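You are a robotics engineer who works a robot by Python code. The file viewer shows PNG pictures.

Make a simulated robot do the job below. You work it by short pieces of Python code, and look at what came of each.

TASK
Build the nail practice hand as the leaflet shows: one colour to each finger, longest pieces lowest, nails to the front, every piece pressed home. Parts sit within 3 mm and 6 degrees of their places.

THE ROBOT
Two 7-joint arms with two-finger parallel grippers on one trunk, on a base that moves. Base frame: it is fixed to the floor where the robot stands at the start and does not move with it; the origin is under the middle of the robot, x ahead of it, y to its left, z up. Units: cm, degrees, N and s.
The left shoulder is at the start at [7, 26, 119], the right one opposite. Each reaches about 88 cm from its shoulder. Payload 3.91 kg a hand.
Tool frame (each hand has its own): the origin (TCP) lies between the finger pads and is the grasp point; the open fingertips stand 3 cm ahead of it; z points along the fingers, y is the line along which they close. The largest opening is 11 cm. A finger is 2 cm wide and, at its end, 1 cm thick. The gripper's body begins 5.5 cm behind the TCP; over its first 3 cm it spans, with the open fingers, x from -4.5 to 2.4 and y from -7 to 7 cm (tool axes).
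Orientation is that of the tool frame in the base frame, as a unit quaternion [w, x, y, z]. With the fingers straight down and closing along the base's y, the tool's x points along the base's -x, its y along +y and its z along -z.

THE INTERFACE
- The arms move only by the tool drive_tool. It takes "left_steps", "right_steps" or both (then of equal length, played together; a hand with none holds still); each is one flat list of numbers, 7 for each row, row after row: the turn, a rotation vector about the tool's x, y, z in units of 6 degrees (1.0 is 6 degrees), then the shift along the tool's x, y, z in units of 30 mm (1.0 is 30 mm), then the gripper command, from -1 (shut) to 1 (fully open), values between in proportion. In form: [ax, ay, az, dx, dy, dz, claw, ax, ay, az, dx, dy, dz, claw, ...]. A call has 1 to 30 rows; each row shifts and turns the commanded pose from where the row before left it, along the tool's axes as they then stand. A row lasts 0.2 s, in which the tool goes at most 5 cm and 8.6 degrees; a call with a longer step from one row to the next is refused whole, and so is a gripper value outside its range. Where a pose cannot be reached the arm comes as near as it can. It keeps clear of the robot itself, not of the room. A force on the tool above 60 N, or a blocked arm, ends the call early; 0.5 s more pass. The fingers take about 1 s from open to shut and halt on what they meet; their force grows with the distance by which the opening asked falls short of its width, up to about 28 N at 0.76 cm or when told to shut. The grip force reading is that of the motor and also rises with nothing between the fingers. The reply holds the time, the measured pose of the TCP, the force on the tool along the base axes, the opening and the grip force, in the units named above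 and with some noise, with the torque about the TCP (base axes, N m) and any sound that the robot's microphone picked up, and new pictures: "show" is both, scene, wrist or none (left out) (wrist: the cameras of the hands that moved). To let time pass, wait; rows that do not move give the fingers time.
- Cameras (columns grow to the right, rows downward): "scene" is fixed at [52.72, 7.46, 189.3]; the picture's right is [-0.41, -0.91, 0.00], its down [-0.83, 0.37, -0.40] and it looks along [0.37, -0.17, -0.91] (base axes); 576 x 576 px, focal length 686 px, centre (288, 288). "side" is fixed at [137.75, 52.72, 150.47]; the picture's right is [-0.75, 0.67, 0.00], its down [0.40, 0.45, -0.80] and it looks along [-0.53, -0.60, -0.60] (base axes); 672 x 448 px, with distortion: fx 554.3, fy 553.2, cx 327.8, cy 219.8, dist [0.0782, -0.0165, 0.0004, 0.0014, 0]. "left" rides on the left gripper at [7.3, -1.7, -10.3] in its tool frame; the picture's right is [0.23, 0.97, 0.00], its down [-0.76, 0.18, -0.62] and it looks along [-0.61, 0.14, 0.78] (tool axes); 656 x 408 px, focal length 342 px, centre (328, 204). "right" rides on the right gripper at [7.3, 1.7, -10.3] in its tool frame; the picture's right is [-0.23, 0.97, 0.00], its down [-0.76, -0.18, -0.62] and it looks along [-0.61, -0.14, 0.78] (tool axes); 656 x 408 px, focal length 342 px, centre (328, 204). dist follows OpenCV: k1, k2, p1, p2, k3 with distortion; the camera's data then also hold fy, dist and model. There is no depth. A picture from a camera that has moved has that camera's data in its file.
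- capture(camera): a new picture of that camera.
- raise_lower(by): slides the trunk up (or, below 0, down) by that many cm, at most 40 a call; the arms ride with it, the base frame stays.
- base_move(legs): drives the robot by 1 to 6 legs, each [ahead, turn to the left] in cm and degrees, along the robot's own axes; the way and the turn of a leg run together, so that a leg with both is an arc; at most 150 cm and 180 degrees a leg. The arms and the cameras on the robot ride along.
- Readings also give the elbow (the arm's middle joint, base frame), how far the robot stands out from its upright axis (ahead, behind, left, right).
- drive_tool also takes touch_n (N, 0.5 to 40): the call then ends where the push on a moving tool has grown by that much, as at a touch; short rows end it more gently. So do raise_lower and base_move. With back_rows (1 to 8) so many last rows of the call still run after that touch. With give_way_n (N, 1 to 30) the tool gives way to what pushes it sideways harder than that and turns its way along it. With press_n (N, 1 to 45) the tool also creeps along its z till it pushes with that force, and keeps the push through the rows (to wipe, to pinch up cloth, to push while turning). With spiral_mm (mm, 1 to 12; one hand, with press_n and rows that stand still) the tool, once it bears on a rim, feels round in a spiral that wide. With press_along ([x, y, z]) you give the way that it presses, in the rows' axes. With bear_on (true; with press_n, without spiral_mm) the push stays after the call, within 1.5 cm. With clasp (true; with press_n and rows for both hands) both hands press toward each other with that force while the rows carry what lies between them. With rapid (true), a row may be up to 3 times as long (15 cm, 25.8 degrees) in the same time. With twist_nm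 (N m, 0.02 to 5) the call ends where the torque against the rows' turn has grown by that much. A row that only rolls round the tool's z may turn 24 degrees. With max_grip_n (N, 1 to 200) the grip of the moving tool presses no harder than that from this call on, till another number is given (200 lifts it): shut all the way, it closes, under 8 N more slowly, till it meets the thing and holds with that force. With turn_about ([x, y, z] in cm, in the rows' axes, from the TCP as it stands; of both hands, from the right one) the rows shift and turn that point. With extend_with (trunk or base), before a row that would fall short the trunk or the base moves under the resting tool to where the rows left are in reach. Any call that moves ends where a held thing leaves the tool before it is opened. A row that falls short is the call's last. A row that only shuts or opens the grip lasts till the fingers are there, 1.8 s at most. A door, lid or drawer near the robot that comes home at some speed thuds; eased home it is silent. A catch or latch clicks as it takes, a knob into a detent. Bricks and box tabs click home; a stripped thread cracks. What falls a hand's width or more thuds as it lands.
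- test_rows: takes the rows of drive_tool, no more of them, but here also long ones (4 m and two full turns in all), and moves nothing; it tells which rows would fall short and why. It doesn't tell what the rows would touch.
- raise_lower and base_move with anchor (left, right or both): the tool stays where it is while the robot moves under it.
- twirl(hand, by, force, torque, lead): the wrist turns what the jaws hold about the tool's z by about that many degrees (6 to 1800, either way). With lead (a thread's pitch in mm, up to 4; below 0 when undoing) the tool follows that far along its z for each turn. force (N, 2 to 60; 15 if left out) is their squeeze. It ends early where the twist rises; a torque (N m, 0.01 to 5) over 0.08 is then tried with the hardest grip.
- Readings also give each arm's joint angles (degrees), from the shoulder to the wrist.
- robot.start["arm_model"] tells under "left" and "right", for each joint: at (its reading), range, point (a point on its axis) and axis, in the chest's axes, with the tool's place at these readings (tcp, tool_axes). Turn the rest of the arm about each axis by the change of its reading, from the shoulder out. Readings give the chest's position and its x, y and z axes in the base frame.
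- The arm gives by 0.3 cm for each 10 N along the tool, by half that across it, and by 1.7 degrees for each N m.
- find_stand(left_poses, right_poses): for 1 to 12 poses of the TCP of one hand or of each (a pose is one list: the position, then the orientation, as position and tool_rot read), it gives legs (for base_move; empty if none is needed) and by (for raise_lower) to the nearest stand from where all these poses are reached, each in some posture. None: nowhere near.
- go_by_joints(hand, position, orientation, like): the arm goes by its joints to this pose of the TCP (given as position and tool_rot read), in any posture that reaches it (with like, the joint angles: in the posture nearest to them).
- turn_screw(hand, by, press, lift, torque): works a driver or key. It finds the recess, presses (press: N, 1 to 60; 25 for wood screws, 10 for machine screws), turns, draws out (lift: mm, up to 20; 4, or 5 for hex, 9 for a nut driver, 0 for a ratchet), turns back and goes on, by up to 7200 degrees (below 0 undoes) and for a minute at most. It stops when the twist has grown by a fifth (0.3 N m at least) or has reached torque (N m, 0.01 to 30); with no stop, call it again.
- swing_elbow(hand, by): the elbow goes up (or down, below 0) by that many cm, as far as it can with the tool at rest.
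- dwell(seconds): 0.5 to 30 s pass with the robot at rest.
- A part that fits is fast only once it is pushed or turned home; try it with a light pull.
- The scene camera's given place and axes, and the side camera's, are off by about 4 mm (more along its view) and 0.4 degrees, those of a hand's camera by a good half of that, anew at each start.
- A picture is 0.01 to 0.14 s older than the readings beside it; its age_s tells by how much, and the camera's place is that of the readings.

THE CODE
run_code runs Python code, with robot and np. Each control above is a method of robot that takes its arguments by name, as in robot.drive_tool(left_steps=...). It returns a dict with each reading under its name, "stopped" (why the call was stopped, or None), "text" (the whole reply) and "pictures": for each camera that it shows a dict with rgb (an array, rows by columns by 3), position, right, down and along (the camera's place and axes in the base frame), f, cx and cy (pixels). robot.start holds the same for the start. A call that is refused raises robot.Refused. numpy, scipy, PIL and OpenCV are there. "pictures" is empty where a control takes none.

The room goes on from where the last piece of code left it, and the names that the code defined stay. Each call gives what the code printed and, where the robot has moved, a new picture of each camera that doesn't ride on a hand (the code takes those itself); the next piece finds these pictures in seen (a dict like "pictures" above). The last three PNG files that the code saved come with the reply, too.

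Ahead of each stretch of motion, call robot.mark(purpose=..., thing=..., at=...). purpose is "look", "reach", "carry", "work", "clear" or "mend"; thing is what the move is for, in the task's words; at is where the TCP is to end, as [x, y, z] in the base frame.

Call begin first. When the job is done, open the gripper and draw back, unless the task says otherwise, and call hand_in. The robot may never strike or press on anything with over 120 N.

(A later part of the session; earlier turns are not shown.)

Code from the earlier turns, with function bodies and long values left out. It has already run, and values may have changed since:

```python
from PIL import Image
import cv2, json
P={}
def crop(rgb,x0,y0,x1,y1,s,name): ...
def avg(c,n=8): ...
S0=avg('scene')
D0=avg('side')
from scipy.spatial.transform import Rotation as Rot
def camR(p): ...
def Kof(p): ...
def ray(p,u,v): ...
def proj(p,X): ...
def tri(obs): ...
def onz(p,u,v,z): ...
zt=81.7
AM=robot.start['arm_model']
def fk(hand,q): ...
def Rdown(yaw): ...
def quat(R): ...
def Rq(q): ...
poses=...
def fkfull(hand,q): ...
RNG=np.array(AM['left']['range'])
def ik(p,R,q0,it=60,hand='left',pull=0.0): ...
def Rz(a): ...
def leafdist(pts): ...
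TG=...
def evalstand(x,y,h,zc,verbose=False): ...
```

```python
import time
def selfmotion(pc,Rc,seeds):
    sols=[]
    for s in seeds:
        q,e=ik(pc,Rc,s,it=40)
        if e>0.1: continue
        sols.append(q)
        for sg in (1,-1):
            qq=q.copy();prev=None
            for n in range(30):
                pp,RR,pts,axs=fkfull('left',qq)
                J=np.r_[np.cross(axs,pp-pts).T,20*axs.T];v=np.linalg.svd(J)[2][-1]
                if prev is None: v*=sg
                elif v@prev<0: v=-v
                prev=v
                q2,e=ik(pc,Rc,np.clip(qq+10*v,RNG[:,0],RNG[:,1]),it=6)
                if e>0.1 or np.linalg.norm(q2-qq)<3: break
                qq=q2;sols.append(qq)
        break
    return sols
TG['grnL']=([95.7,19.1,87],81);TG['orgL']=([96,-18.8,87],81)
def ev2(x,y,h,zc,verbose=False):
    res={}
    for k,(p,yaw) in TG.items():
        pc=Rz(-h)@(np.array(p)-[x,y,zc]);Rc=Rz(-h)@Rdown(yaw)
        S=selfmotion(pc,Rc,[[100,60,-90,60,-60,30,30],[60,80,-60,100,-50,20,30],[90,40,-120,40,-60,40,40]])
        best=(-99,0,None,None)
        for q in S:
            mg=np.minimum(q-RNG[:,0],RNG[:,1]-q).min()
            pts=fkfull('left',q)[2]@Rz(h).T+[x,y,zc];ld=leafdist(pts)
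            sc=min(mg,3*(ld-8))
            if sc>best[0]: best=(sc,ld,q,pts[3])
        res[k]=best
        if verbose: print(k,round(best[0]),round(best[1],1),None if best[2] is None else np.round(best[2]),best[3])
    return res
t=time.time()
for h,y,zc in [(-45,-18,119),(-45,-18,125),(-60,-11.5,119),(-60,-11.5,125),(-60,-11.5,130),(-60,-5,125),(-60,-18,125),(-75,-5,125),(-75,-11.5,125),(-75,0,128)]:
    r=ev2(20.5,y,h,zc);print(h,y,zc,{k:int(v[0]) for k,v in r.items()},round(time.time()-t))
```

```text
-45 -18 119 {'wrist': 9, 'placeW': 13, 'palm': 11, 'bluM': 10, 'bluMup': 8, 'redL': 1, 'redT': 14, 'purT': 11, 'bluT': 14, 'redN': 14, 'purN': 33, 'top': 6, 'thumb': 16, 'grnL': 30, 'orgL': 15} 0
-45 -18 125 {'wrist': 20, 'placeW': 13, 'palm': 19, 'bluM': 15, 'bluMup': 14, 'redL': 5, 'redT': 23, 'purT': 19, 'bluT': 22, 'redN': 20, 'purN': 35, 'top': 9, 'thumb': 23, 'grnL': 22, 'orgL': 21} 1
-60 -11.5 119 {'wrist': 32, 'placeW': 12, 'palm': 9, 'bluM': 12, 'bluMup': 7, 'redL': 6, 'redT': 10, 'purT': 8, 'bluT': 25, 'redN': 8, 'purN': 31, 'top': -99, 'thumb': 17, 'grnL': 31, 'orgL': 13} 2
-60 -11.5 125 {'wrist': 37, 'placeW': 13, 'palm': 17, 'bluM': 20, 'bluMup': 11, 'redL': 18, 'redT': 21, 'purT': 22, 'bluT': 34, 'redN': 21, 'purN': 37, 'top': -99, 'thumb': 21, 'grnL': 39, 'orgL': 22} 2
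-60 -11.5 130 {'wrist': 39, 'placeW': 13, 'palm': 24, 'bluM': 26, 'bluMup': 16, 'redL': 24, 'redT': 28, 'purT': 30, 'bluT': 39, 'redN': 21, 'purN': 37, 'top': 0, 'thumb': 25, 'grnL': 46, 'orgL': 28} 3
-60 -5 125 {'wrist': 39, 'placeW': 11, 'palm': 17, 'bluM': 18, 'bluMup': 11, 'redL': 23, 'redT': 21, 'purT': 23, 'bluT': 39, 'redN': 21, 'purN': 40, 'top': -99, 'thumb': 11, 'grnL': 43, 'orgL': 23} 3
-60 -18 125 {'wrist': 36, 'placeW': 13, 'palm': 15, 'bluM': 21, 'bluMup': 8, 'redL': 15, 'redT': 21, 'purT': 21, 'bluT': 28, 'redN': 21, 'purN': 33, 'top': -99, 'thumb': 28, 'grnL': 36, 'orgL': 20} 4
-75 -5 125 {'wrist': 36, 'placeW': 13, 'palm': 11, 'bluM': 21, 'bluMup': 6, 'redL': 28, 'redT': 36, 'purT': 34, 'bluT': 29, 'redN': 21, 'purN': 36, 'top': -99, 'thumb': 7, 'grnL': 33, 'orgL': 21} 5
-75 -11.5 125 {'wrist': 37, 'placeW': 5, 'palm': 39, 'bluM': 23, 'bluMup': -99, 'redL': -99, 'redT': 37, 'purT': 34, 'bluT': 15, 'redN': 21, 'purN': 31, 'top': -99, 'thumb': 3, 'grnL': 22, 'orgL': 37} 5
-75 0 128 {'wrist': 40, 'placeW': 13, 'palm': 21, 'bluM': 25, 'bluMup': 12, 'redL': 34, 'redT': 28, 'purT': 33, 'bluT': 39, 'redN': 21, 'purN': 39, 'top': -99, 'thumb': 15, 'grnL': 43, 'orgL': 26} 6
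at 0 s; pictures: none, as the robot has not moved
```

```python
for h,y,zc in [(-50,-16,130),(-50,-16,134),(-50,-16,138),(-55,-15,130),(-55,-15,134),(-55,-15,138),(-55,-11,134),(-55,-19,134),(-60,-14,134),(-60,-14,138),(-50,-10,134),(-45,-14,134)]:
    r=ev2(20.5,y,h,zc);print(h,y,zc,{k:int(v[0]) for k,v in r.items()})
ev2(20.5,-15,-55,133,True);
```

```text
-50 -16 130 {'wrist': 30, 'placeW': 13, 'palm': 21, 'bluM': 22, 'bluMup': 17, 'redL': 14, 'redT': 26, 'purT': 26, 'bluT': 31, 'redN': 21, 'purN': 37, 'top': 8, 'thumb': 26, 'grnL': 38, 'orgL': 26}
-50 -16 134 {'wrist': 36, 'placeW': 13, 'palm': 26, 'bluM': 15, 'bluMup': 19, 'redL': -99, 'redT': 32, 'purT': 29, 'bluT': 33, 'redN': 21, 'purN': 37, 'top': 9, 'thumb': 30, 'grnL': 43, 'orgL': 28}
-50 -16 138 {'wrist': 36, 'placeW': 13, 'palm': 23, 'bluM': -99, 'bluMup': 23, 'redL': -99, 'redT': 34, 'purT': 22, 'bluT': 26, 'redN': 21, 'purN': 37, 'top': 10, 'thumb': 31, 'grnL': 42, 'orgL': 32}
-55 -15 130 {'wrist': 36, 'placeW': 13, 'palm': 23, 'bluM': 25, 'bluMup': 17, 'redL': 19, 'redT': 28, 'purT': 29, 'bluT': 33, 'redN': 21, 'purN': 37, 'top': 4, 'thumb': 27, 'grnL': 44, 'orgL': 27}
-55 -15 134 {'wrist': 37, 'placeW': 13, 'palm': 27, 'bluM': 26, 'bluMup': 18, 'redL': 15, 'redT': 34, 'purT': 32, 'bluT': 36, 'redN': 21, 'purN': 36, 'top': 9, 'thumb': 31, 'grnL': 45, 'orgL': 29}
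-55 -15 138 {'wrist': 38, 'placeW': 13, 'palm': 29, 'bluM': 14, 'bluMup': 23, 'redL': -99, 'redT': 36, 'purT': 31, 'bluT': 32, 'redN': 21, 'purN': 36, 'top': 10, 'thumb': 31, 'grnL': 43, 'orgL': 34}
-55 -11 134 {'wrist': 38, 'placeW': 13, 'palm': 25, 'bluM': 16, 'bluMup': 18, 'redL': 20, 'redT': 32, 'purT': 32, 'bluT': 41, 'redN': 21, 'purN': 39, 'top': 4, 'thumb': 26, 'grnL': 49, 'orgL': 29}
-55 -19 134 {'wrist': 36, 'placeW': 13, 'palm': 28, 'bluM': 30, 'bluMup': 19, 'redL': -99, 'redT': 34, 'purT': 32, 'bluT': 30, 'redN': 21, 'purN': 34, 'top': 14, 'thumb': 31, 'grnL': 39, 'orgL': 31}
-60 -14 134 {'wrist': 38, 'placeW': 9, 'palm': 29, 'bluM': 31, 'bluMup': 19, 'redL': 21, 'redT': 34, 'purT': 35, 'bluT': 38, 'redN': 21, 'purN': 36, 'top': 9, 'thumb': 31, 'grnL': 45, 'orgL': 32}
-60 -14 138 {'wrist': 39, 'placeW': 13, 'palm': 32, 'bluM': 23, 'bluMup': 24, 'redL': -99, 'redT': 38, 'purT': 35, 'bluT': 34, 'redN': 21, 'purN': 36, 'top': 10, 'thumb': 10, 'grnL': 44, 'orgL': 34}
-50 -10 134 {'wrist': 34, 'placeW': 13, 'palm': 24, 'bluM': -99, 'bluMup': 19, 'redL': 15, 'redT': 30, 'purT': 28, 'bluT': 38, 'redN': 21, 'purN': 40, 'top': 3, 'thumb': 23, 'grnL': 40, 'orgL': 29}
-45 -14 134 {'wrist': 33, 'placeW': 13, 'palm': 16, 'bluM': -99, 'bluMup': 17, 'redL': -99, 'redT': 30, 'purT': 23, 'bluT': 34, 'redN': 21, 'purN': 39, 'top': 6, 'thumb': 27, 'grnL': 37, 'orgL': 28}
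wrist 37 20.4 [  59.   88. -106.   82.  -44.    5.  -48.] [ 78.49  13.35 130.21]
placeW 13 12.4 [  52.  106. -133.  114.   -9.  -14.   44.] [ 71.65  21.81 136.48]
palm 26 20.9 [  78.   62. -117.   45.  -58.   21.   36.] [ 83.31  -3.3  127.54]
bluM 28 17.2 [  72.   45. -116.   32.  -56.   24.   44.] [ 81.57 -13.46 122.78]
bluMup 19 24.8 [  95.   54. -128.   55.  -62.   21.   51.] [ 83.67  -8.73 133.18]
redL 19 14.8 [  49.   68. -128.   21.  -21.   52.   43.] [ 80.19   4.54 120.62]
redT 33 20.2 [  73.   70. -112.   87.  -51.   -3.  -28.] [ 82.47   2.37 127.41]
purT 32 18.5 [  63.   69. -109.   44.  -50.   23.  -59.] [ 81.95   2.48 124.77]
bluT 36 20.1 [  42.   83. -110.   46.  -27.   35.  -57.] [ 78.72  12.05 126.64]
redN 21 15.1 [ 36.  75. -67.  99. -62. -16.  63.] [ 79.97   7.96 123.74]
purN 37 20.3 [  40.   95. -107.   83.  -24.   11.   40.] [ 76.26  16.9  132.91]
top 9 25.2 [ -34.  138. -104.  135.   43.    8.   47.] [ 76.42  -1.28 155.03]
thumb 30 18.5 [-32. 106. -90. 114.  32.  -6.  49.] [ 78.59  12.23 139.56]
grnL 45 23.1 [ 31.  90. -97.  61. -27.  26.  33.] [ 77.56  14.84 130.12]
orgL 29 20.8 [  79.   61. -118.   69.  -52.    8.   58.] [ 83.34  -4.29 127.43]
at 0 s; pictures: none, as the robot has not moved
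```

```python
for z in [16,18,20,22,24]:
    print(z,[round(float(np.linalg.norm(onz(D0,560+u/10,240+v/10,z)[:2])),1) for u,v in [(395,312),(430,340),(470,380),(510,432),(548,485)]])
robot.mark(purpose='reach',thing='wrist piece of the practice hand',at=[92.7,4.3,88])
r=robot.raise_lower(by=12)
print(r['text'])
r=robot.base_move(legs=[[17.3,-55],[9.0,0]])
print(r['text'])
for c in ['left','right']:
    P[c]=robot.capture(camera=c)['pictures'][c]
    Image.fromarray(np.rot90(P[c]['rgb'],2)).resize((1312,816),Image.LANCZOS).save(c+'.png')
```

```text
16 [34.5, 34.2, 33.7, 32.8, 32.1]
18 [32.1, 31.9, 31.4, 30.7, 30.1]
20 [29.7, 29.6, 29.2, 28.6, 28.1]
22 [27.4, 27.3, 27.1, 26.6, 26.3]
24 [25.1, 25.2, 25.1, 24.8, 24.6]
clock: 2.1
left_position: [36.7, 12.44, 121.33]
left_tool_rot: [0.0, -0.001, 1.0, 0.0]
left_ft_force: [-0.3, 0.4, -0.6]
left_wrist_torque: [-0.01, 0.01, 0.01]
left_gripper_width: 10.96
left_gripper_force: 0.0
left_joint angles: [130.0, 20.3, -101.3, 132.4, -65.9, 29.4, -155.3]
left_elbow: [35.34, 36.22, 153.73]
right_position: [35.62, -15.1, 119.66]
right_tool_rot: [0.0, 0.0, 1.0, 0.0]
right_ft_force: [-0.2, 0.6, 0.0]
right_wrist_torque: [0.02, -0.02, 0.0]
right_gripper_width: 11.03
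right_gripper_force: 0.1
right_joint angles: [121.1, 25.3, -91.1, 138.2, -76.1, 27.5, -153.9]
right_elbow: [37.54, -39.63, 149.0]
trunk travel left (down, up): [-82.0, 12.0]
robot x, y, heading: [-0.03, -0.09, -0.4]
stands out: [45.5, 28.4, 43.5, 45.9]
chest position: [0.06, -0.06, 130.72]
chest axes: [[1.0, 0.0, -0.0004], [0.0, 1.0, 0.0], [0.0004, 0.0, 1.0]]
clock: 6.3
left_position: [51.19, -37.8, 121.29]
left_tool_rot: [0.0, 0.46, 0.888, 0.0]
left_ft_force: [-0.2, -0.2, 0.6]
left_wrist_torque: [-0.02, 0.01, 0.0]
left_gripper_width: 10.96
left_gripper_force: 0.2
left_joint angles: [130.0, 20.4, -101.3, 132.4, -65.9, 29.5, -155.2]
left_elbow: [70.37, -23.22, 153.72]
right_position: [28.04, -52.82, 119.68]
right_tool_rot: [0.0, 0.461, 0.888, 0.0]
right_ft_force: [-0.1, 0.5, -0.2]
right_wrist_torque: [0.0, -0.02, -0.03]
right_gripper_width: 11.03
right_gripper_force: 0.0
right_joint angles: [121.1, 25.2, -91.1, 138.1, -76.1, 27.6, -153.9]
right_elbow: [9.6, -68.59, 148.91]
trunk travel left (down, up): [-81.7, 12.3]
robot x, y, heading: [20.23, -14.89, -55.0]
stands out: [45.2, 28.4, 43.6, 45.9]
chest position: [19.97, -15.05, 130.67]
chest axes: [[0.5754, -0.8179, 0.0014], [0.8179, 0.5754, -0.0003], [-0.0006, 0.0014, 1.0]]
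at 6 s; pictures: scene, side, left.png, right.png
```

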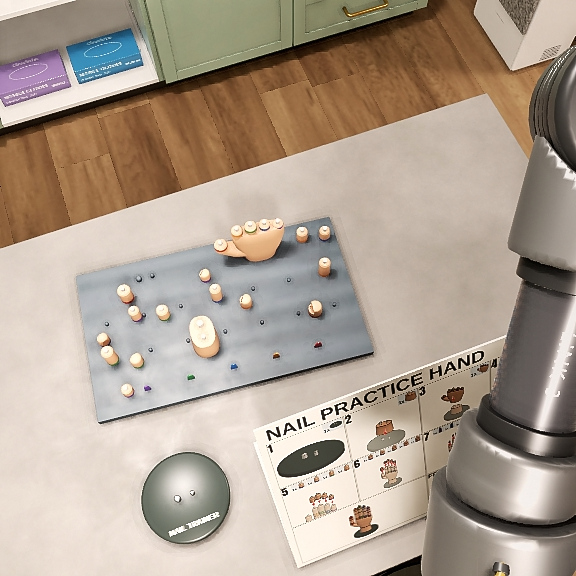

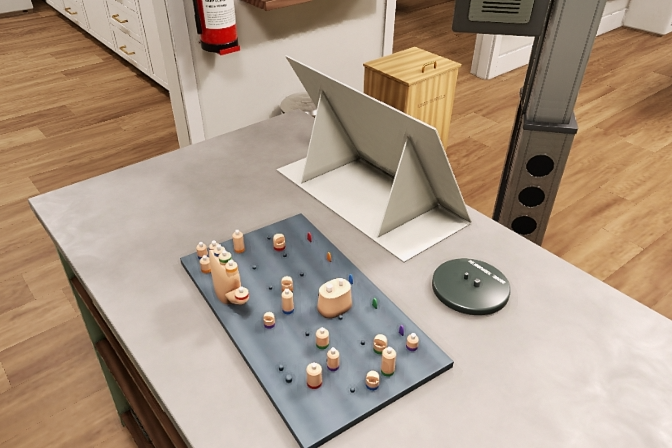

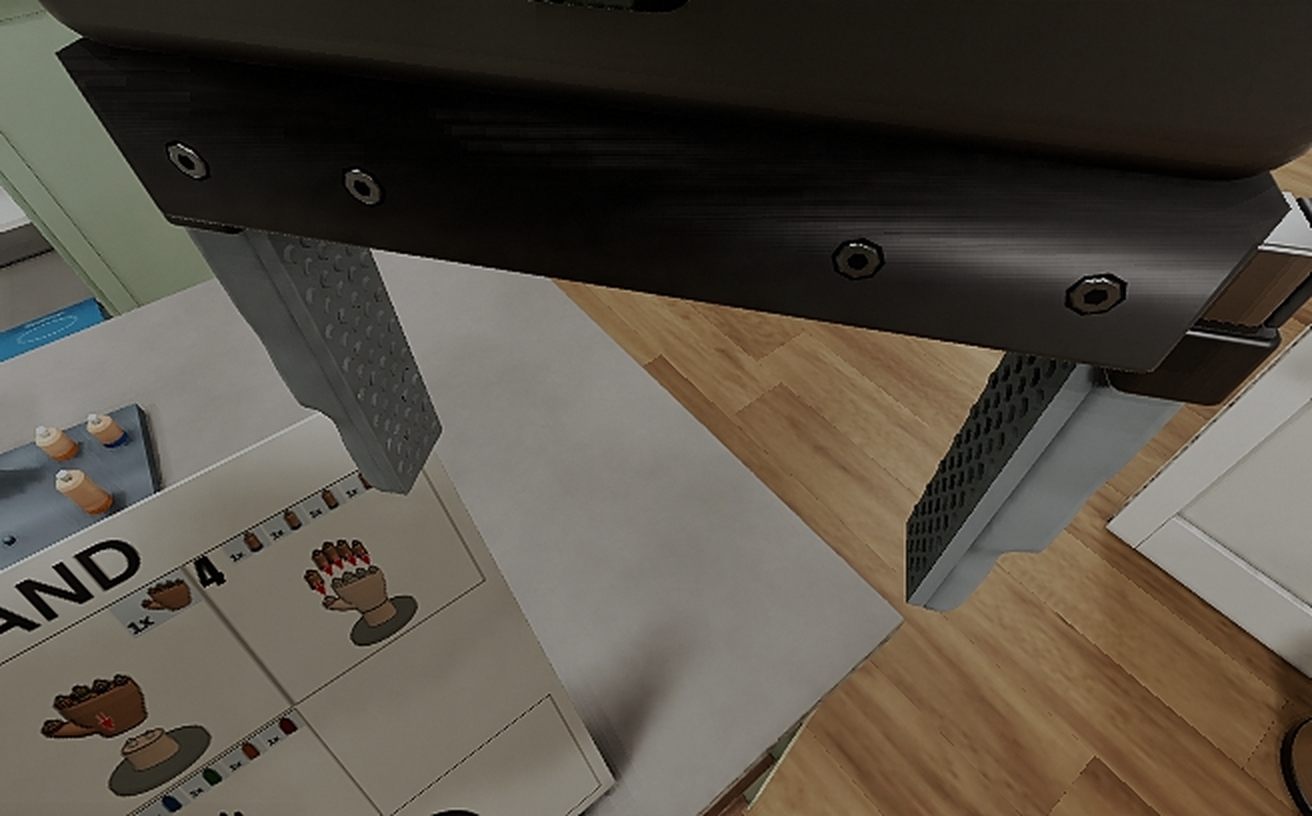

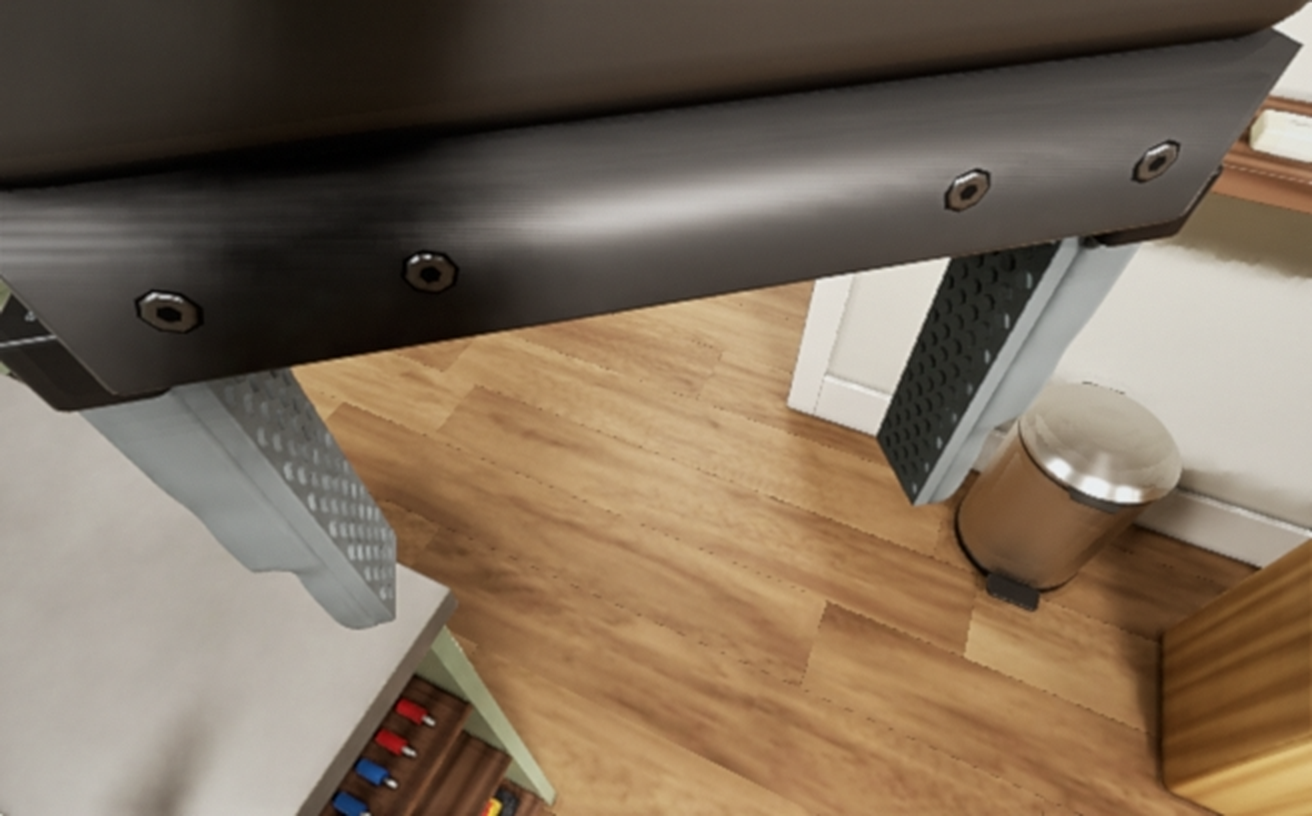

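```python
L=[robot.capture(camera='left') for _ in range(10)]
print(L[0].keys()); print(L[0]['text'])
print(np.array([l['pictures']['left']['position'] for l in L]))
np.set_printoptions(precision=4); print(np.array([l['pictures']['left']['along'] for l in L])); np.set_printoptions(precision=2)
im=np.mean([l['pictures']['left']['rgb'].astype(float) for l in L],0)
im=np.rot90(im,2); im=np.clip(255*(im/170)**0.8,0,255).astype(np.uint8)
crop(im,0,180,260,408,5,'a.png')
```

```text
dict_keys(['stopped', 'text', 'taken', 'pictures'])
taken
[[ 45.73 -32.95 131.68]
 [ 45.73 -32.95 131.68]
 [ 45.73 -32.95 131.68]
 [ 45.73 -32.95 131.68]
 [ 45.73 -32.95 131.68]
 [ 45.73 -32.95 131.68]
 [ 45.73 -32.95 131.68]
 [ 45.73 -32.95 131.68]
 [ 45.73 -32.95 131.68]
 [ 45.73 -32.95 131.68]]
[[ 0.466  -0.415  -0.7814]
 [ 0.466  -0.415  -0.7814]
 [ 0.466  -0.415  -0.7814]
 [ 0.466  -0.415  -0.7814]
 [ 0.466  -0.415  -0.7814]
 [ 0.466  -0.415  -0.7814]
 [ 0.466  -0.415  -0.7814]
 [ 0.466  -0.415  -0.7814]
 [ 0.466  -0.415  -0.7814]
 [ 0.466  -0.415  -0.7814]]
at 6 s; pictures: a.png
```

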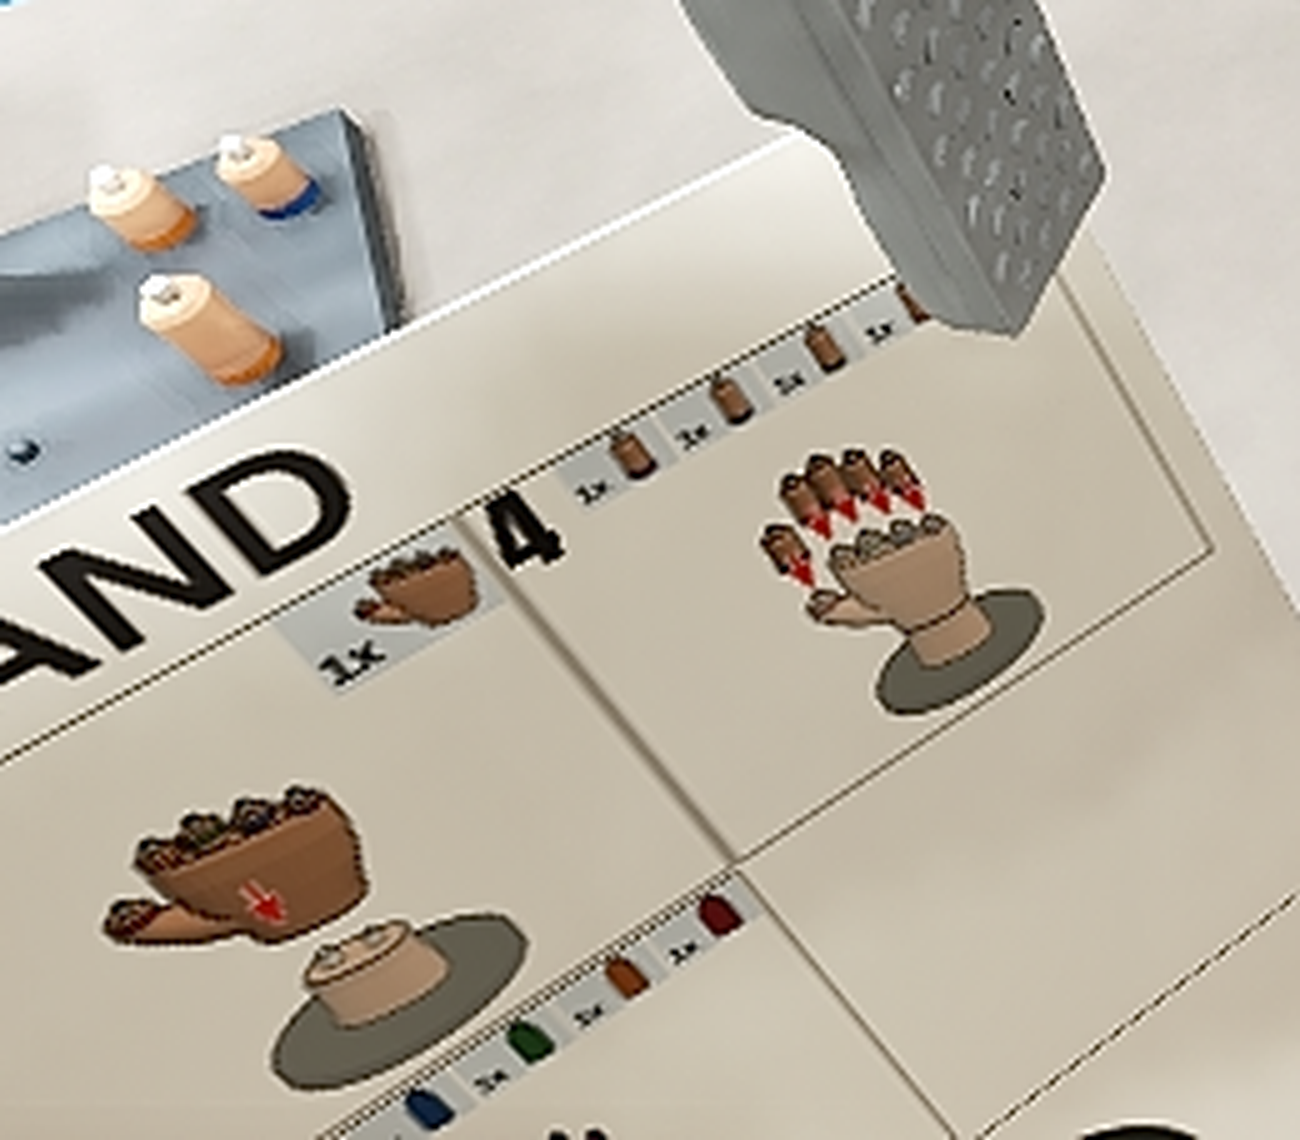

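```python
from scipy.interpolate import CubicSpline, PchipInterpolator
ST={'r':r}
def pose():
    r=ST['r']; return np.array(r['left_position'],float), Rq(r['left_tool_rot'])
def yawof(R): return float(np.degrees(np.arctan2(R[1,0],R[0,0])))
def claw(w): return float(np.clip(2*w/11.0-1,-1,1))
CMD={'p':pose()[0],'R':Rdown(yawof(pose()[1])),'g':1.0}
def mkrows(seq,p0=None,R0=None):
    p=CMD['p'] if p0 is None else p0; R=CMD['R'] if R0 is None else R0; out=[]
    for pn,Rn,g in seq:
        d=R.T@(pn-p)/3.0; a=np.degrees(Rot.from_matrix(R.T@Rn).as_rotvec())/6
        out+= [*map(float,a),*map(float,d),float(g)]; p,R=pn,Rn
    return out
def plan(wps,g=None,vmax=4.0,wmax=7.5,blend=3.0,gspan=(0.1,0.7),v0=0.8,v1=0.6,acc=0.9):
    """wps: list of (x,y,z,yaw); polyline with rounded corners, eased speed; g: opening cm"""
    W=np.array([[*CMD['p'],yawof(CMD['R'])]]+[list(w) for w in wps],float)
    sc=np.array([1,1,1,vmax/wmax]); 
    def ln(d): return max(np.linalg.norm(d[:3]),abs(d[3])*sc[3])
    pts=[W[0]]
    for i in range(1,len(W)-1):
        a,b,c=W[i-1],W[i],W[i+1]; la,lc=ln(b-a),ln(c-b)
        bl=blend[i-1] if np.ndim(blend) else blend
        ra=min(bl,la*(0.9 if i==1 else 0.5));rc=min(bl,lc*(0.9 if i==len(W)-2 else 0.5))
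        A=b+(a-b)*ra/la;C=b+(c-b)*rc/lc
        for t in np.linspace(0,1,12): pts.append((1-t)**2*A+2*t*(1-t)*b+t*t*C)
    pts.append(W[-1]);pts=np.array(pts)
    s=np.r_[0,np.cumsum([ln(d) for d in np.diff(pts,axis=0)])];Ltot=s[-1]
    n=1
    while True:
        v=np.minimum(vmax,np.minimum(v0+acc*np.arange(n),v1+acc*np.arange(n)[::-1]))
        if v.sum()>=Ltot: break
        n+=1
    ss=np.cumsum(v)*Ltot/v.sum()
    g0=CMD['g'];g1=g0 if g is None else claw(g);seq=[]
    for k,x in enumerate(ss):
        w=np.array([np.interp(x,s,pts[:,j]) for j in range(4)])
        f=np.clip(((k+1)/n-gspan[0])/(gspan[1]-gspan[0]),0,1)
        seq.append((w[:3],Rdown(w[3]),g0+(g1-g0)*f))
    return seq
def brief(r):
    R=Rq(r['left_tool_rot'])
    tilt=np.degrees([R[0,2],R[1,2]])
    print('t',r['clock'],'p',r['left_position'],'yaw %.2f'%yawof(R),'tilt',tilt,'F',r['left_ft_force'],'T',r['left_wrist_torque'],'w',r['left_gripper_width'],'gf',r['left_gripper_force'],'stop',r['stopped'])
    ex=[l for l in r['text'].split('\n') if not l.startswith(('clock','left_','right_','trunk','robot x','stands','chest'))]
    if ex: print('   ',ex)
def run(seq,**kw):
    r=robot.drive_tool(left_steps=mkrows(seq),**kw); ST['r']=r
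    CMD['p'],CMD['R'],CMD['g']=seq[-1][0].copy(),seq[-1][1].copy(),seq[-1][2]
    brief(r); return r
def test(seq): 
    t=robot.test_rows(left_steps=mkrows(seq)); print(len(seq),t['text']); return t
seq=plan([(73,-26,119,88),(86,-8,112,35),(92.7,4.3,101,-8),(92.7,4.3,96,-8)],g=6.0,blend=[10,10,4],vmax=4.2)
test(seq)
```

```text
24 left hand would fall short: row 4, 5, 6, 7, 8, 9, 10, 11, 12, 13, 14, 15, 16, 17, 18, 19, 20, 21, 22, 23 (row 4: joint 5, 7 at its end (1 is at the shoulder); short by 1.9 cm and 3.0 degrees; another posture of the arm reaches the last pose; with extend_with the robot looks for a place from which the rows are in reach)
at 6 s; pictures: scene, side
```

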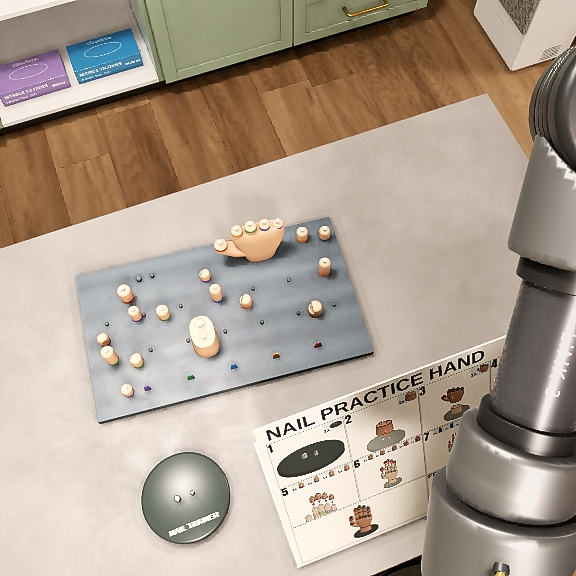

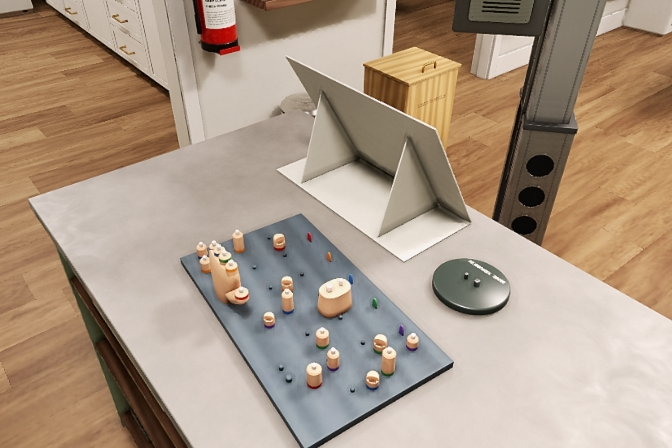

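```python
CMD['yaw']=yawof(CMD['R'])
def plan(wps,g=None,vmax=4.0,wmax=7.5,blend=3.0,gspan=(0.1,0.7),v0=0.8,v1=0.6,acc=0.9,start=None):
    st=[*CMD['p'],CMD['yaw']] if start is None else list(start)
    W=np.array([st]+[list(w) for w in wps],float)
    k3=vmax/wmax
    def ln(d): return max(np.linalg.norm(d[:3]),abs(d[3])*k3,1e-6)
    pts=[W[0]]
    for i in range(1,len(W)-1):
        a,b,c=W[i-1],W[i],W[i+1]; la,lc=ln(b-a),ln(c-b)
        bl=blend[i-1] if np.ndim(blend) else blend
        ra=min(bl,la*(0.9 if i==1 else 0.5));rc=min(bl,lc*(0.9 if i==len(W)-2 else 0.5))
        A=b+(a-b)*ra/la;C=b+(c-b)*rc/lc
        for t in np.linspace(0,1,12): pts.append((1-t)**2*A+2*t*(1-t)*b+t*t*C)
    pts.append(W[-1]);pts=np.array(pts)
    s=np.r_[0,np.cumsum([ln(d) for d in np.diff(pts,axis=0)])];Ltot=s[-1]
    n=1
    while True:
        v=np.minimum(vmax,np.minimum(v0+acc*np.arange(n),v1+acc*np.arange(n)[::-1]))
        if v.sum()>=Ltot: break
        n+=1
    ss=np.cumsum(v)*Ltot/v.sum()
    g0=CMD['g'];g1=g0 if g is None else claw(g);seq=[]
    for k,x in enumerate(ss):
        w=np.array([np.interp(x,s,pts[:,j]) for j in range(4)])
        f=np.clip(((k+1)/n-gspan[0])/(gspan[1]-gspan[0]),0,1)
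        seq.append((w[:3],Rdown(w[3]),g0+(g1-g0)*f,w[3]))
    return seq
def mkrows(seq):
    p=CMD['p']; R=CMD['R']; out=[]
    for pn,Rn,g,_ in seq:
        d=R.T@(pn-p)/3.0; a=np.degrees(Rot.from_matrix(R.T@Rn).as_rotvec())/6
        out+= [*map(float,a),*map(float,d),float(g)]; p,R=pn,Rn
    return out
def run(seq,**kw):
    r=robot.drive_tool(left_steps=mkrows(seq),**kw); ST['r']=r
    CMD['p'],CMD['R'],CMD['g'],CMD['yaw']=seq[-1][0].copy(),seq[-1][1].copy(),seq[-1][2],seq[-1][3]
    brief(r); return r
s1=plan([(62,-33,120,175)],g=9,gspan=(0,1))
test(s1)
s2=plan([(75,-25,118,220),(87,-8,111,295),(92.7,4.3,101,345),(92.7,4.3,96,352)],g=6.0,blend=[10,10,4],vmax=4.2,wmax=8,start=(62,-33,120,175))
print(len(s2))
test((s1+s2)[::2])
```

```text
11 every row is in reach
27
19 left hand would fall short: row 13, 14, 15, 16, 17, 18, 19 (row 13: joint 3, 5 at its end (1 is at the shoulder); short by 3.4 cm and 11.0 degrees; another posture of the arm reaches the last pose; with extend_with the robot looks for a place from which the rows are in reach)
at 6 s; pictures: scene, side
```

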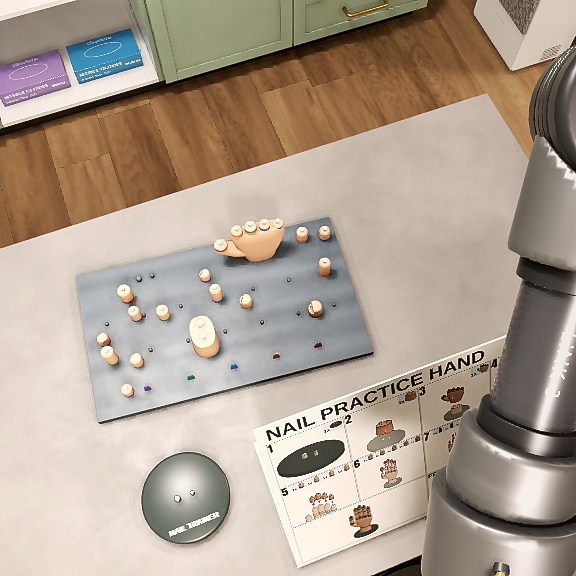

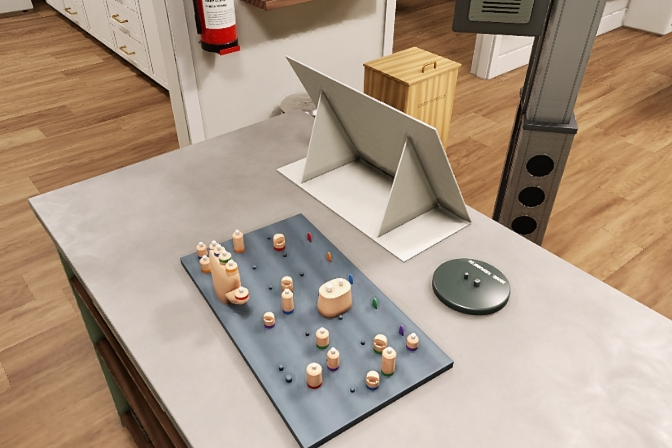

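```python
def chest():
    r=ST['r']; return np.array(r['chest position'],float), np.array(r['chest axes'],float).T
cp,cR=chest(); print(cR)
q0=np.array(ST['r']['left_joint angles'])
print(cR@fkfull('left',q0)[0]+cp, pose()[0])
def sim(seq,q,verbose=True):
    cp,cR=chest();q=np.array(q,float)
    for i,(p,R,g,y) in enumerate(seq):
        q,e=ik(cR.T@(p-cp),cR.T@R,q,it=20)
        pts=fkfull('left',q)[2]@cR.T+cp
        if verbose and i%2==0: print(i,p,round(y),np.round(q),round(e,1),'elb',pts[3],round(leafdist(pts),1))
    return q
sim(s1+s2,q0)
pc=cR.T@(np.array([92.7,4.3,96])-cp);Rc=cR.T@Rdown(-8)
S=selfmotion(pc,Rc,[[60,88,-106,82,-44,5,-48]])
for q in S[::3]: print(np.round(q),(fkfull('left',q)[2]@cR.T+cp)[3])
```

```text
[[ 0.58  0.82 -0.  ]
 [-0.82  0.58  0.  ]
 [ 0.   -0.    1.  ]]
[ 51.24 -37.9  121.28] [ 51.19 -37.8  121.29]
0 [ 51.49 -37.66 121.25] 127 [ 130.   21. -101.  133.  -66.   30. -154.] 0.0 elb [ 70.25 -22.75 153.7 ] 33.1
2 [ 53.13 -36.94 121.06] 134 [ 130.   24. -103.  134.  -67.   29. -149.] 0.0 elb [ 71.42 -21.43 153.33] 32.9
4 [ 55.99 -35.67 120.72] 147 [ 130.   28. -105.  135.  -68.   29. -140.] 0.0 elb [ 73.3  -19.03 152.6 ] 32.7
6 [ 59.03 -34.32 120.35] 161 [ 131.   33. -107.  135.  -70.   28. -132.] 0.0 elb [ 75.05 -16.37 151.72] 32.4
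8 [ 61.2  -33.35 120.1 ] 171 [ 131.   37. -109.  135.  -72.   28. -126.] 0.0 elb [ 76.13 -14.45 151.02] 31.6
10 [ 62. -33. 120.] 175 [ 131.   38. -109.  135.  -72.   28. -124.] 0.0 elb [ 76.5  -13.75 150.75] 31.4
12 [ 63.34 -32.18 119.79] 180 [ 131.   40. -110.  135.  -73.   27. -123.] 0.0 elb [ 77.13 -12.39 150.24] 30.9
14 [ 66.6  -30.17 119.29] 191 [ 132.   46. -113.  134.  -76.   26. -119.] 0.0 elb [ 78.42  -9.11 148.89] 30.1
16 [ 71.04 -27.38 118.58] 206 [ 134.   53. -117.  132.  -80.   25. -114.] 0.0 elb [ 79.62  -4.81 146.83] 29.4
18 [ 74.83 -24.35 117.62] 222 [ 136.   60. -121.  129.  -84.   23. -109.] 0.0 elb [ 80.17  -0.89 144.82] 29.0
20 [ 77.8  -21.01 116.36] 238 [ 142.   65. -131.  127.  -84.   20. -102.] 0.0 elb [ 79.83   2.88 143.8 ] 28.5
22 [ 80.3  -17.49 114.91] 253 [ 150.   69. -143.  125.  -84.   18.  -95.] 0.1 elb [ 79.2    6.36 142.62] 27.9
24 [ 82.79 -13.96 113.46] 269 [ 157.   75. -147.  121.  -84.   15.  -88.] 4.1 elb [ 78.78   9.5  139.9 ] 28.2
26 [ 85.24 -10.42 111.9 ] 284 [ 164.   83. -147.  117.  -84.   12.  -83.] 10.6 elb [ 78.28  12.21 136.01] 26.1
28 [ 87.42  -6.77 109.75] 300 [ 155.   91. -135.  110.  -84.    6.  -77.] 14.9 elb [ 77.71  13.94 130.94] 23.0
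30 [ 89.32  -2.99 106.93] 315 [ 98.  95. -88. 104. -84.   2. -71.] 9.1 elb [ 76.17  16.27 130.75] 23.4
32 [ 91.09   0.83 103.82] 331 [ 69.  99. -74.  98. -84.   2. -64.] 0.7 elb [ 74.98  17.79 132.42] 24.9
34 [ 92.5    3.87 100.25] 345 [ 66.  99. -81.  92. -76.   3. -57.] 0.0 elb [ 74.67  18.17 132.39] 24.4
36 [92.7   4.3  96.58] 351 [ 64.  98. -86.  90. -68.   3. -51.] 0.0 elb [ 75.22  17.53 131.76] 23.2
[ 72.  98. -94.  89. -69.   2. -51.] [ 75.21  17.56 131.05]
[ 49.  98. -76.  90. -64.   5. -49.] [ 75.57  17.   132.71]
[ 26. 100. -59.  91. -57.   8. -46.] [ 76.06  16.07 134.69]
[  2. 104. -45.  93. -47.  12. -42.] [ 76.86  14.14 137.51]
[-18. 111. -40.  95. -30.  16. -34.] [ 78.16  10.16 140.96]
[-35. 119. -42.  96.  -9.  18. -24.] [ 79.66   4.35 143.17]
[-50. 128. -47.  96.  13.  18. -14.] [ 81.01  -2.12 142.95]
[-64. 135. -55.  94.  35.  15.  -4.] [ 81.96  -8.19 140.15]
[  95.   98. -112.   88.  -74.   -0.  -53.] [ 74.85  17.97 129.28]
[ 119.  100. -128.   87.  -80.   -4.  -55.] [ 74.43  18.23 126.88]
at 6 s; pictures: none, as the robot has not moved
```

```python
def wseq(wps): return [(np.array(w[:3],float),Rdown(w[3]),CMD['g'],w[3]) for w in wps]
def tw(wps):
    t=robot.test_rows(left_steps=mkrows(wseq(wps))); print(t['text']); return t
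t=tw([(62,-33,120,175),(78,-27,116,225),(90,-18,108,275),(93,-3,100,330),(92.7,4.3,96,352),(92.7,4.3,88,352)])
print(t.keys())
tw([(62,-33,120,175),(78,-27,114,225),(86,-22,104,275),(90,-6,99,330),(92.7,4.3,96,352),(92.7,4.3,88,352)])
A=[(62,-33,120,175),(78,-27,116,225),(90,-18,106,275),(93,-3,99,330),(92.7,4.3,96,352),(92.7,4.3,88,352)]
tw(A+[(92.7,4.3,94,352),(78,17,94,430),(71,16,92,448),(71,16,88,448),(71,16,96,448),(85,13,100,445),(104.3,-10.3,100,441),(104.3,-10.3,92,441),(104.3,-10.3,98,441),(82,14,102,446),(71,16,102,448),(71,16,96,448),(71,16,104,448),(85,14,102,448),(102,-22,95,441),(102,-22,86,441),(102,-22,95,441),(83,13,108,441),(71,14,110,448),(71,14,105,448)])
```

```text
every row is in reach
dict_keys(['stopped', 'text', 'every row is in reach', 'pictures'])
every row is in reach
every row is in reach
at 6 s; pictures: scene, side
```

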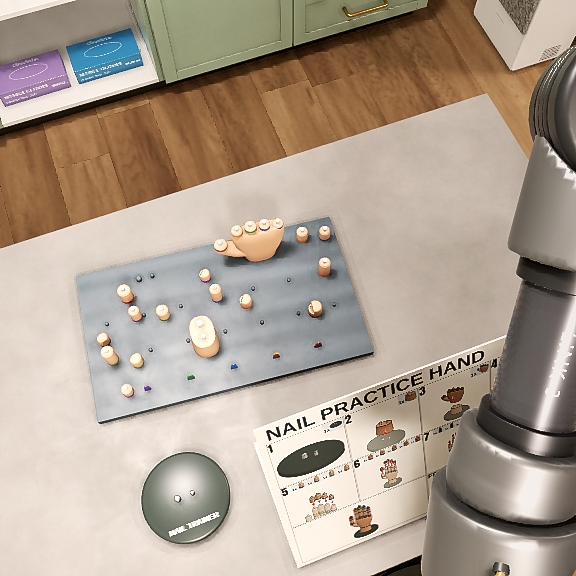

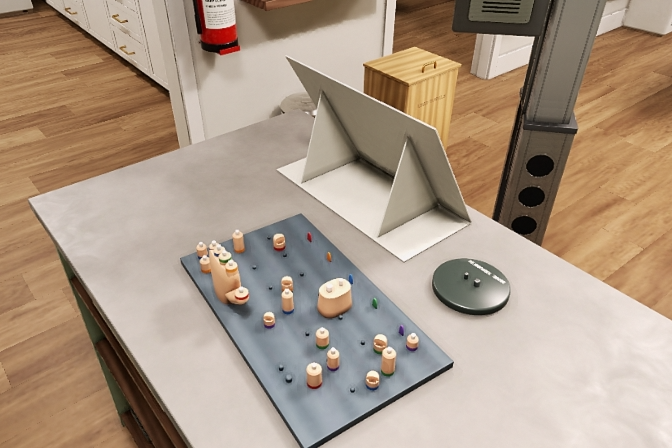

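```python
robot.mark(purpose='reach',thing='wrist piece',at=[92.7,4.3,96])
VIEWS={}
def shot(name,n=4,save=True,gain=True):
    L=[robot.capture(camera='left')['pictures']['left'] for _ in range(n)]
    p=dict(L[-1]);f=np.mean([l['rgb'].astype(float) for l in L],0);p['rgb']=f.round().astype(np.uint8)
    p['tcp']=pose()[0];p['R']=pose()[1];p['w']=ST['r']['left_gripper_width'];VIEWS[name]=p
    if save: show(p,name='w.png')
    return p
def enh(rgb,top=215,gam=0.8): return np.clip(255*(rgb.astype(float)/top)**gam,0,255).astype(np.uint8)
def show(p,box=None,s=2,name='w.png',pts=None,top=215):
    # shown turned by 180 degrees; box in turned coordinates
    im=enh(np.rot90(p['rgb'],2),top);H,W=im.shape[:2]
    x0,y0,x1,y1=box or (0,0,W,H)
    im=np.array(Image.fromarray(im[y0:y1,x0:x1]).resize(((x1-x0)*s,(y1-y0)*s),Image.BICUBIC))
    if pts is not None:
        for u,v in pts:
            cv2.circle(im,(int(round((W-u-x0)*s)),int(round((H-v-y0)*s))),2,(0,255,255),-1)
    Image.fromarray(im).save(name)
r=run(plan([(62,-33,120,175)],g=9,gspan=(0,1)))
print(r['left_joint angles'],r['chest position'])
p=shot('leaf',8)
```

```text
t 9.2 p [62.14, -33.19, 119.93] yaw 175.07 tilt [-0.23  0.01] F [0.7, -0.1, -0.3] T [0.01, 0.01, 0.0] w 9.54 gf 0.0 stop None
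    ["left joints allow a turn about the tool's z of: [40.0, -290.0]"]
[131.7, 37.8, -110.9, 134.6, -70.9, 27.1, -124.6] [20.0, -15.05, 130.77]
at 9 s; pictures: scene, side, w.png
```

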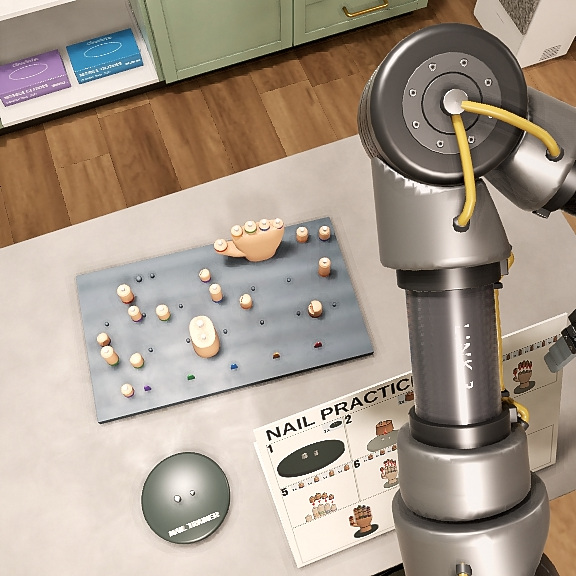

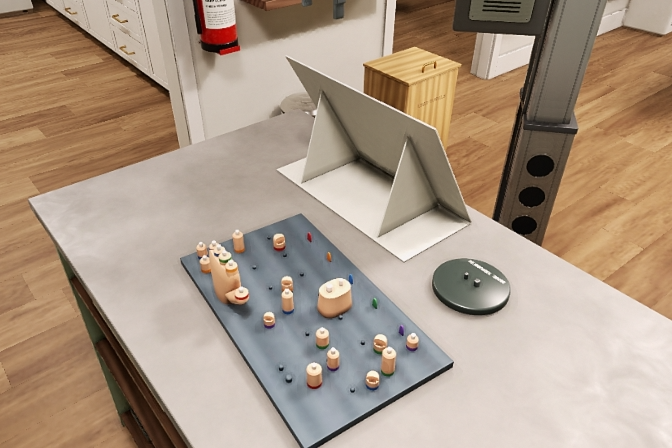

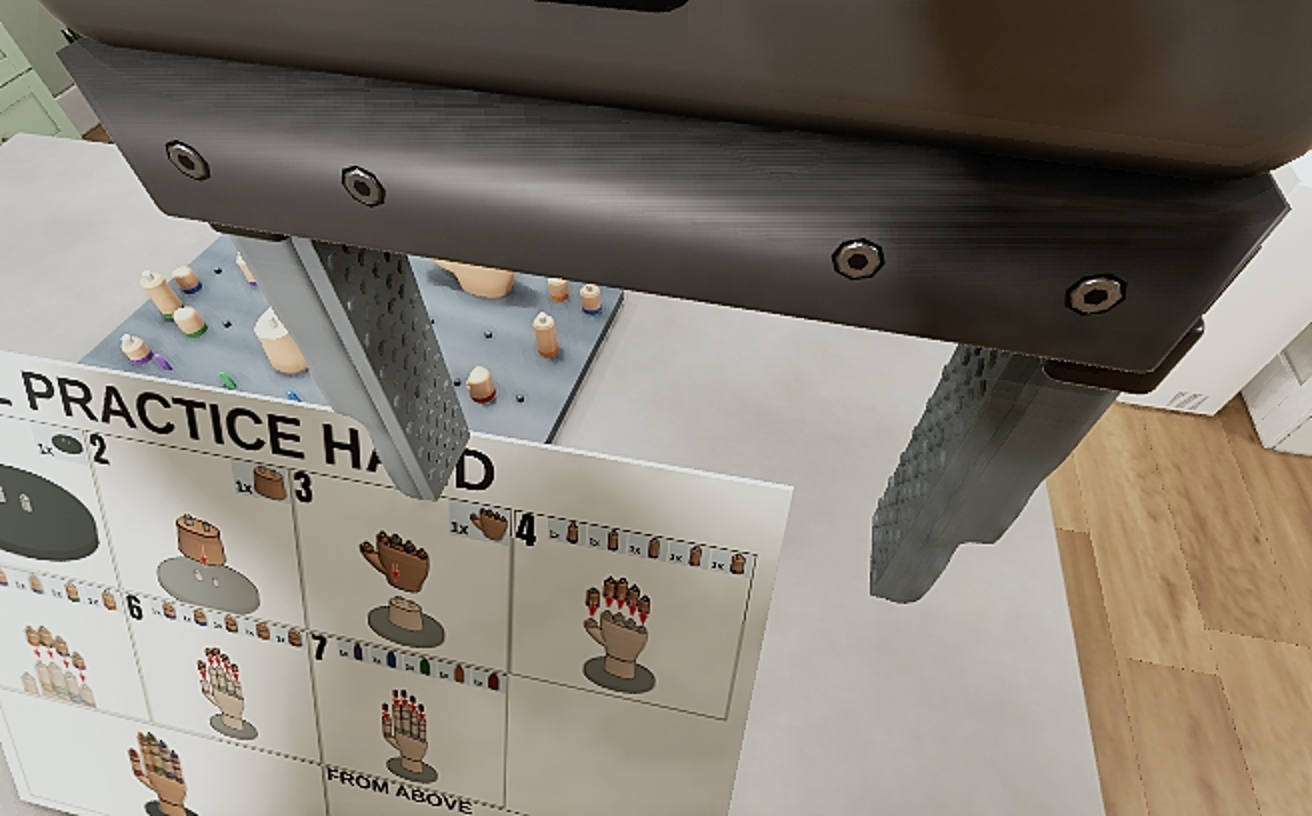

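```python
show(p,(0,215,200,408),6,'a.png',top=235)
show(p,(150,250,390,408),6,'b.png',top=190)
```

```text
at 9 s; pictures: a.png, b.png
```

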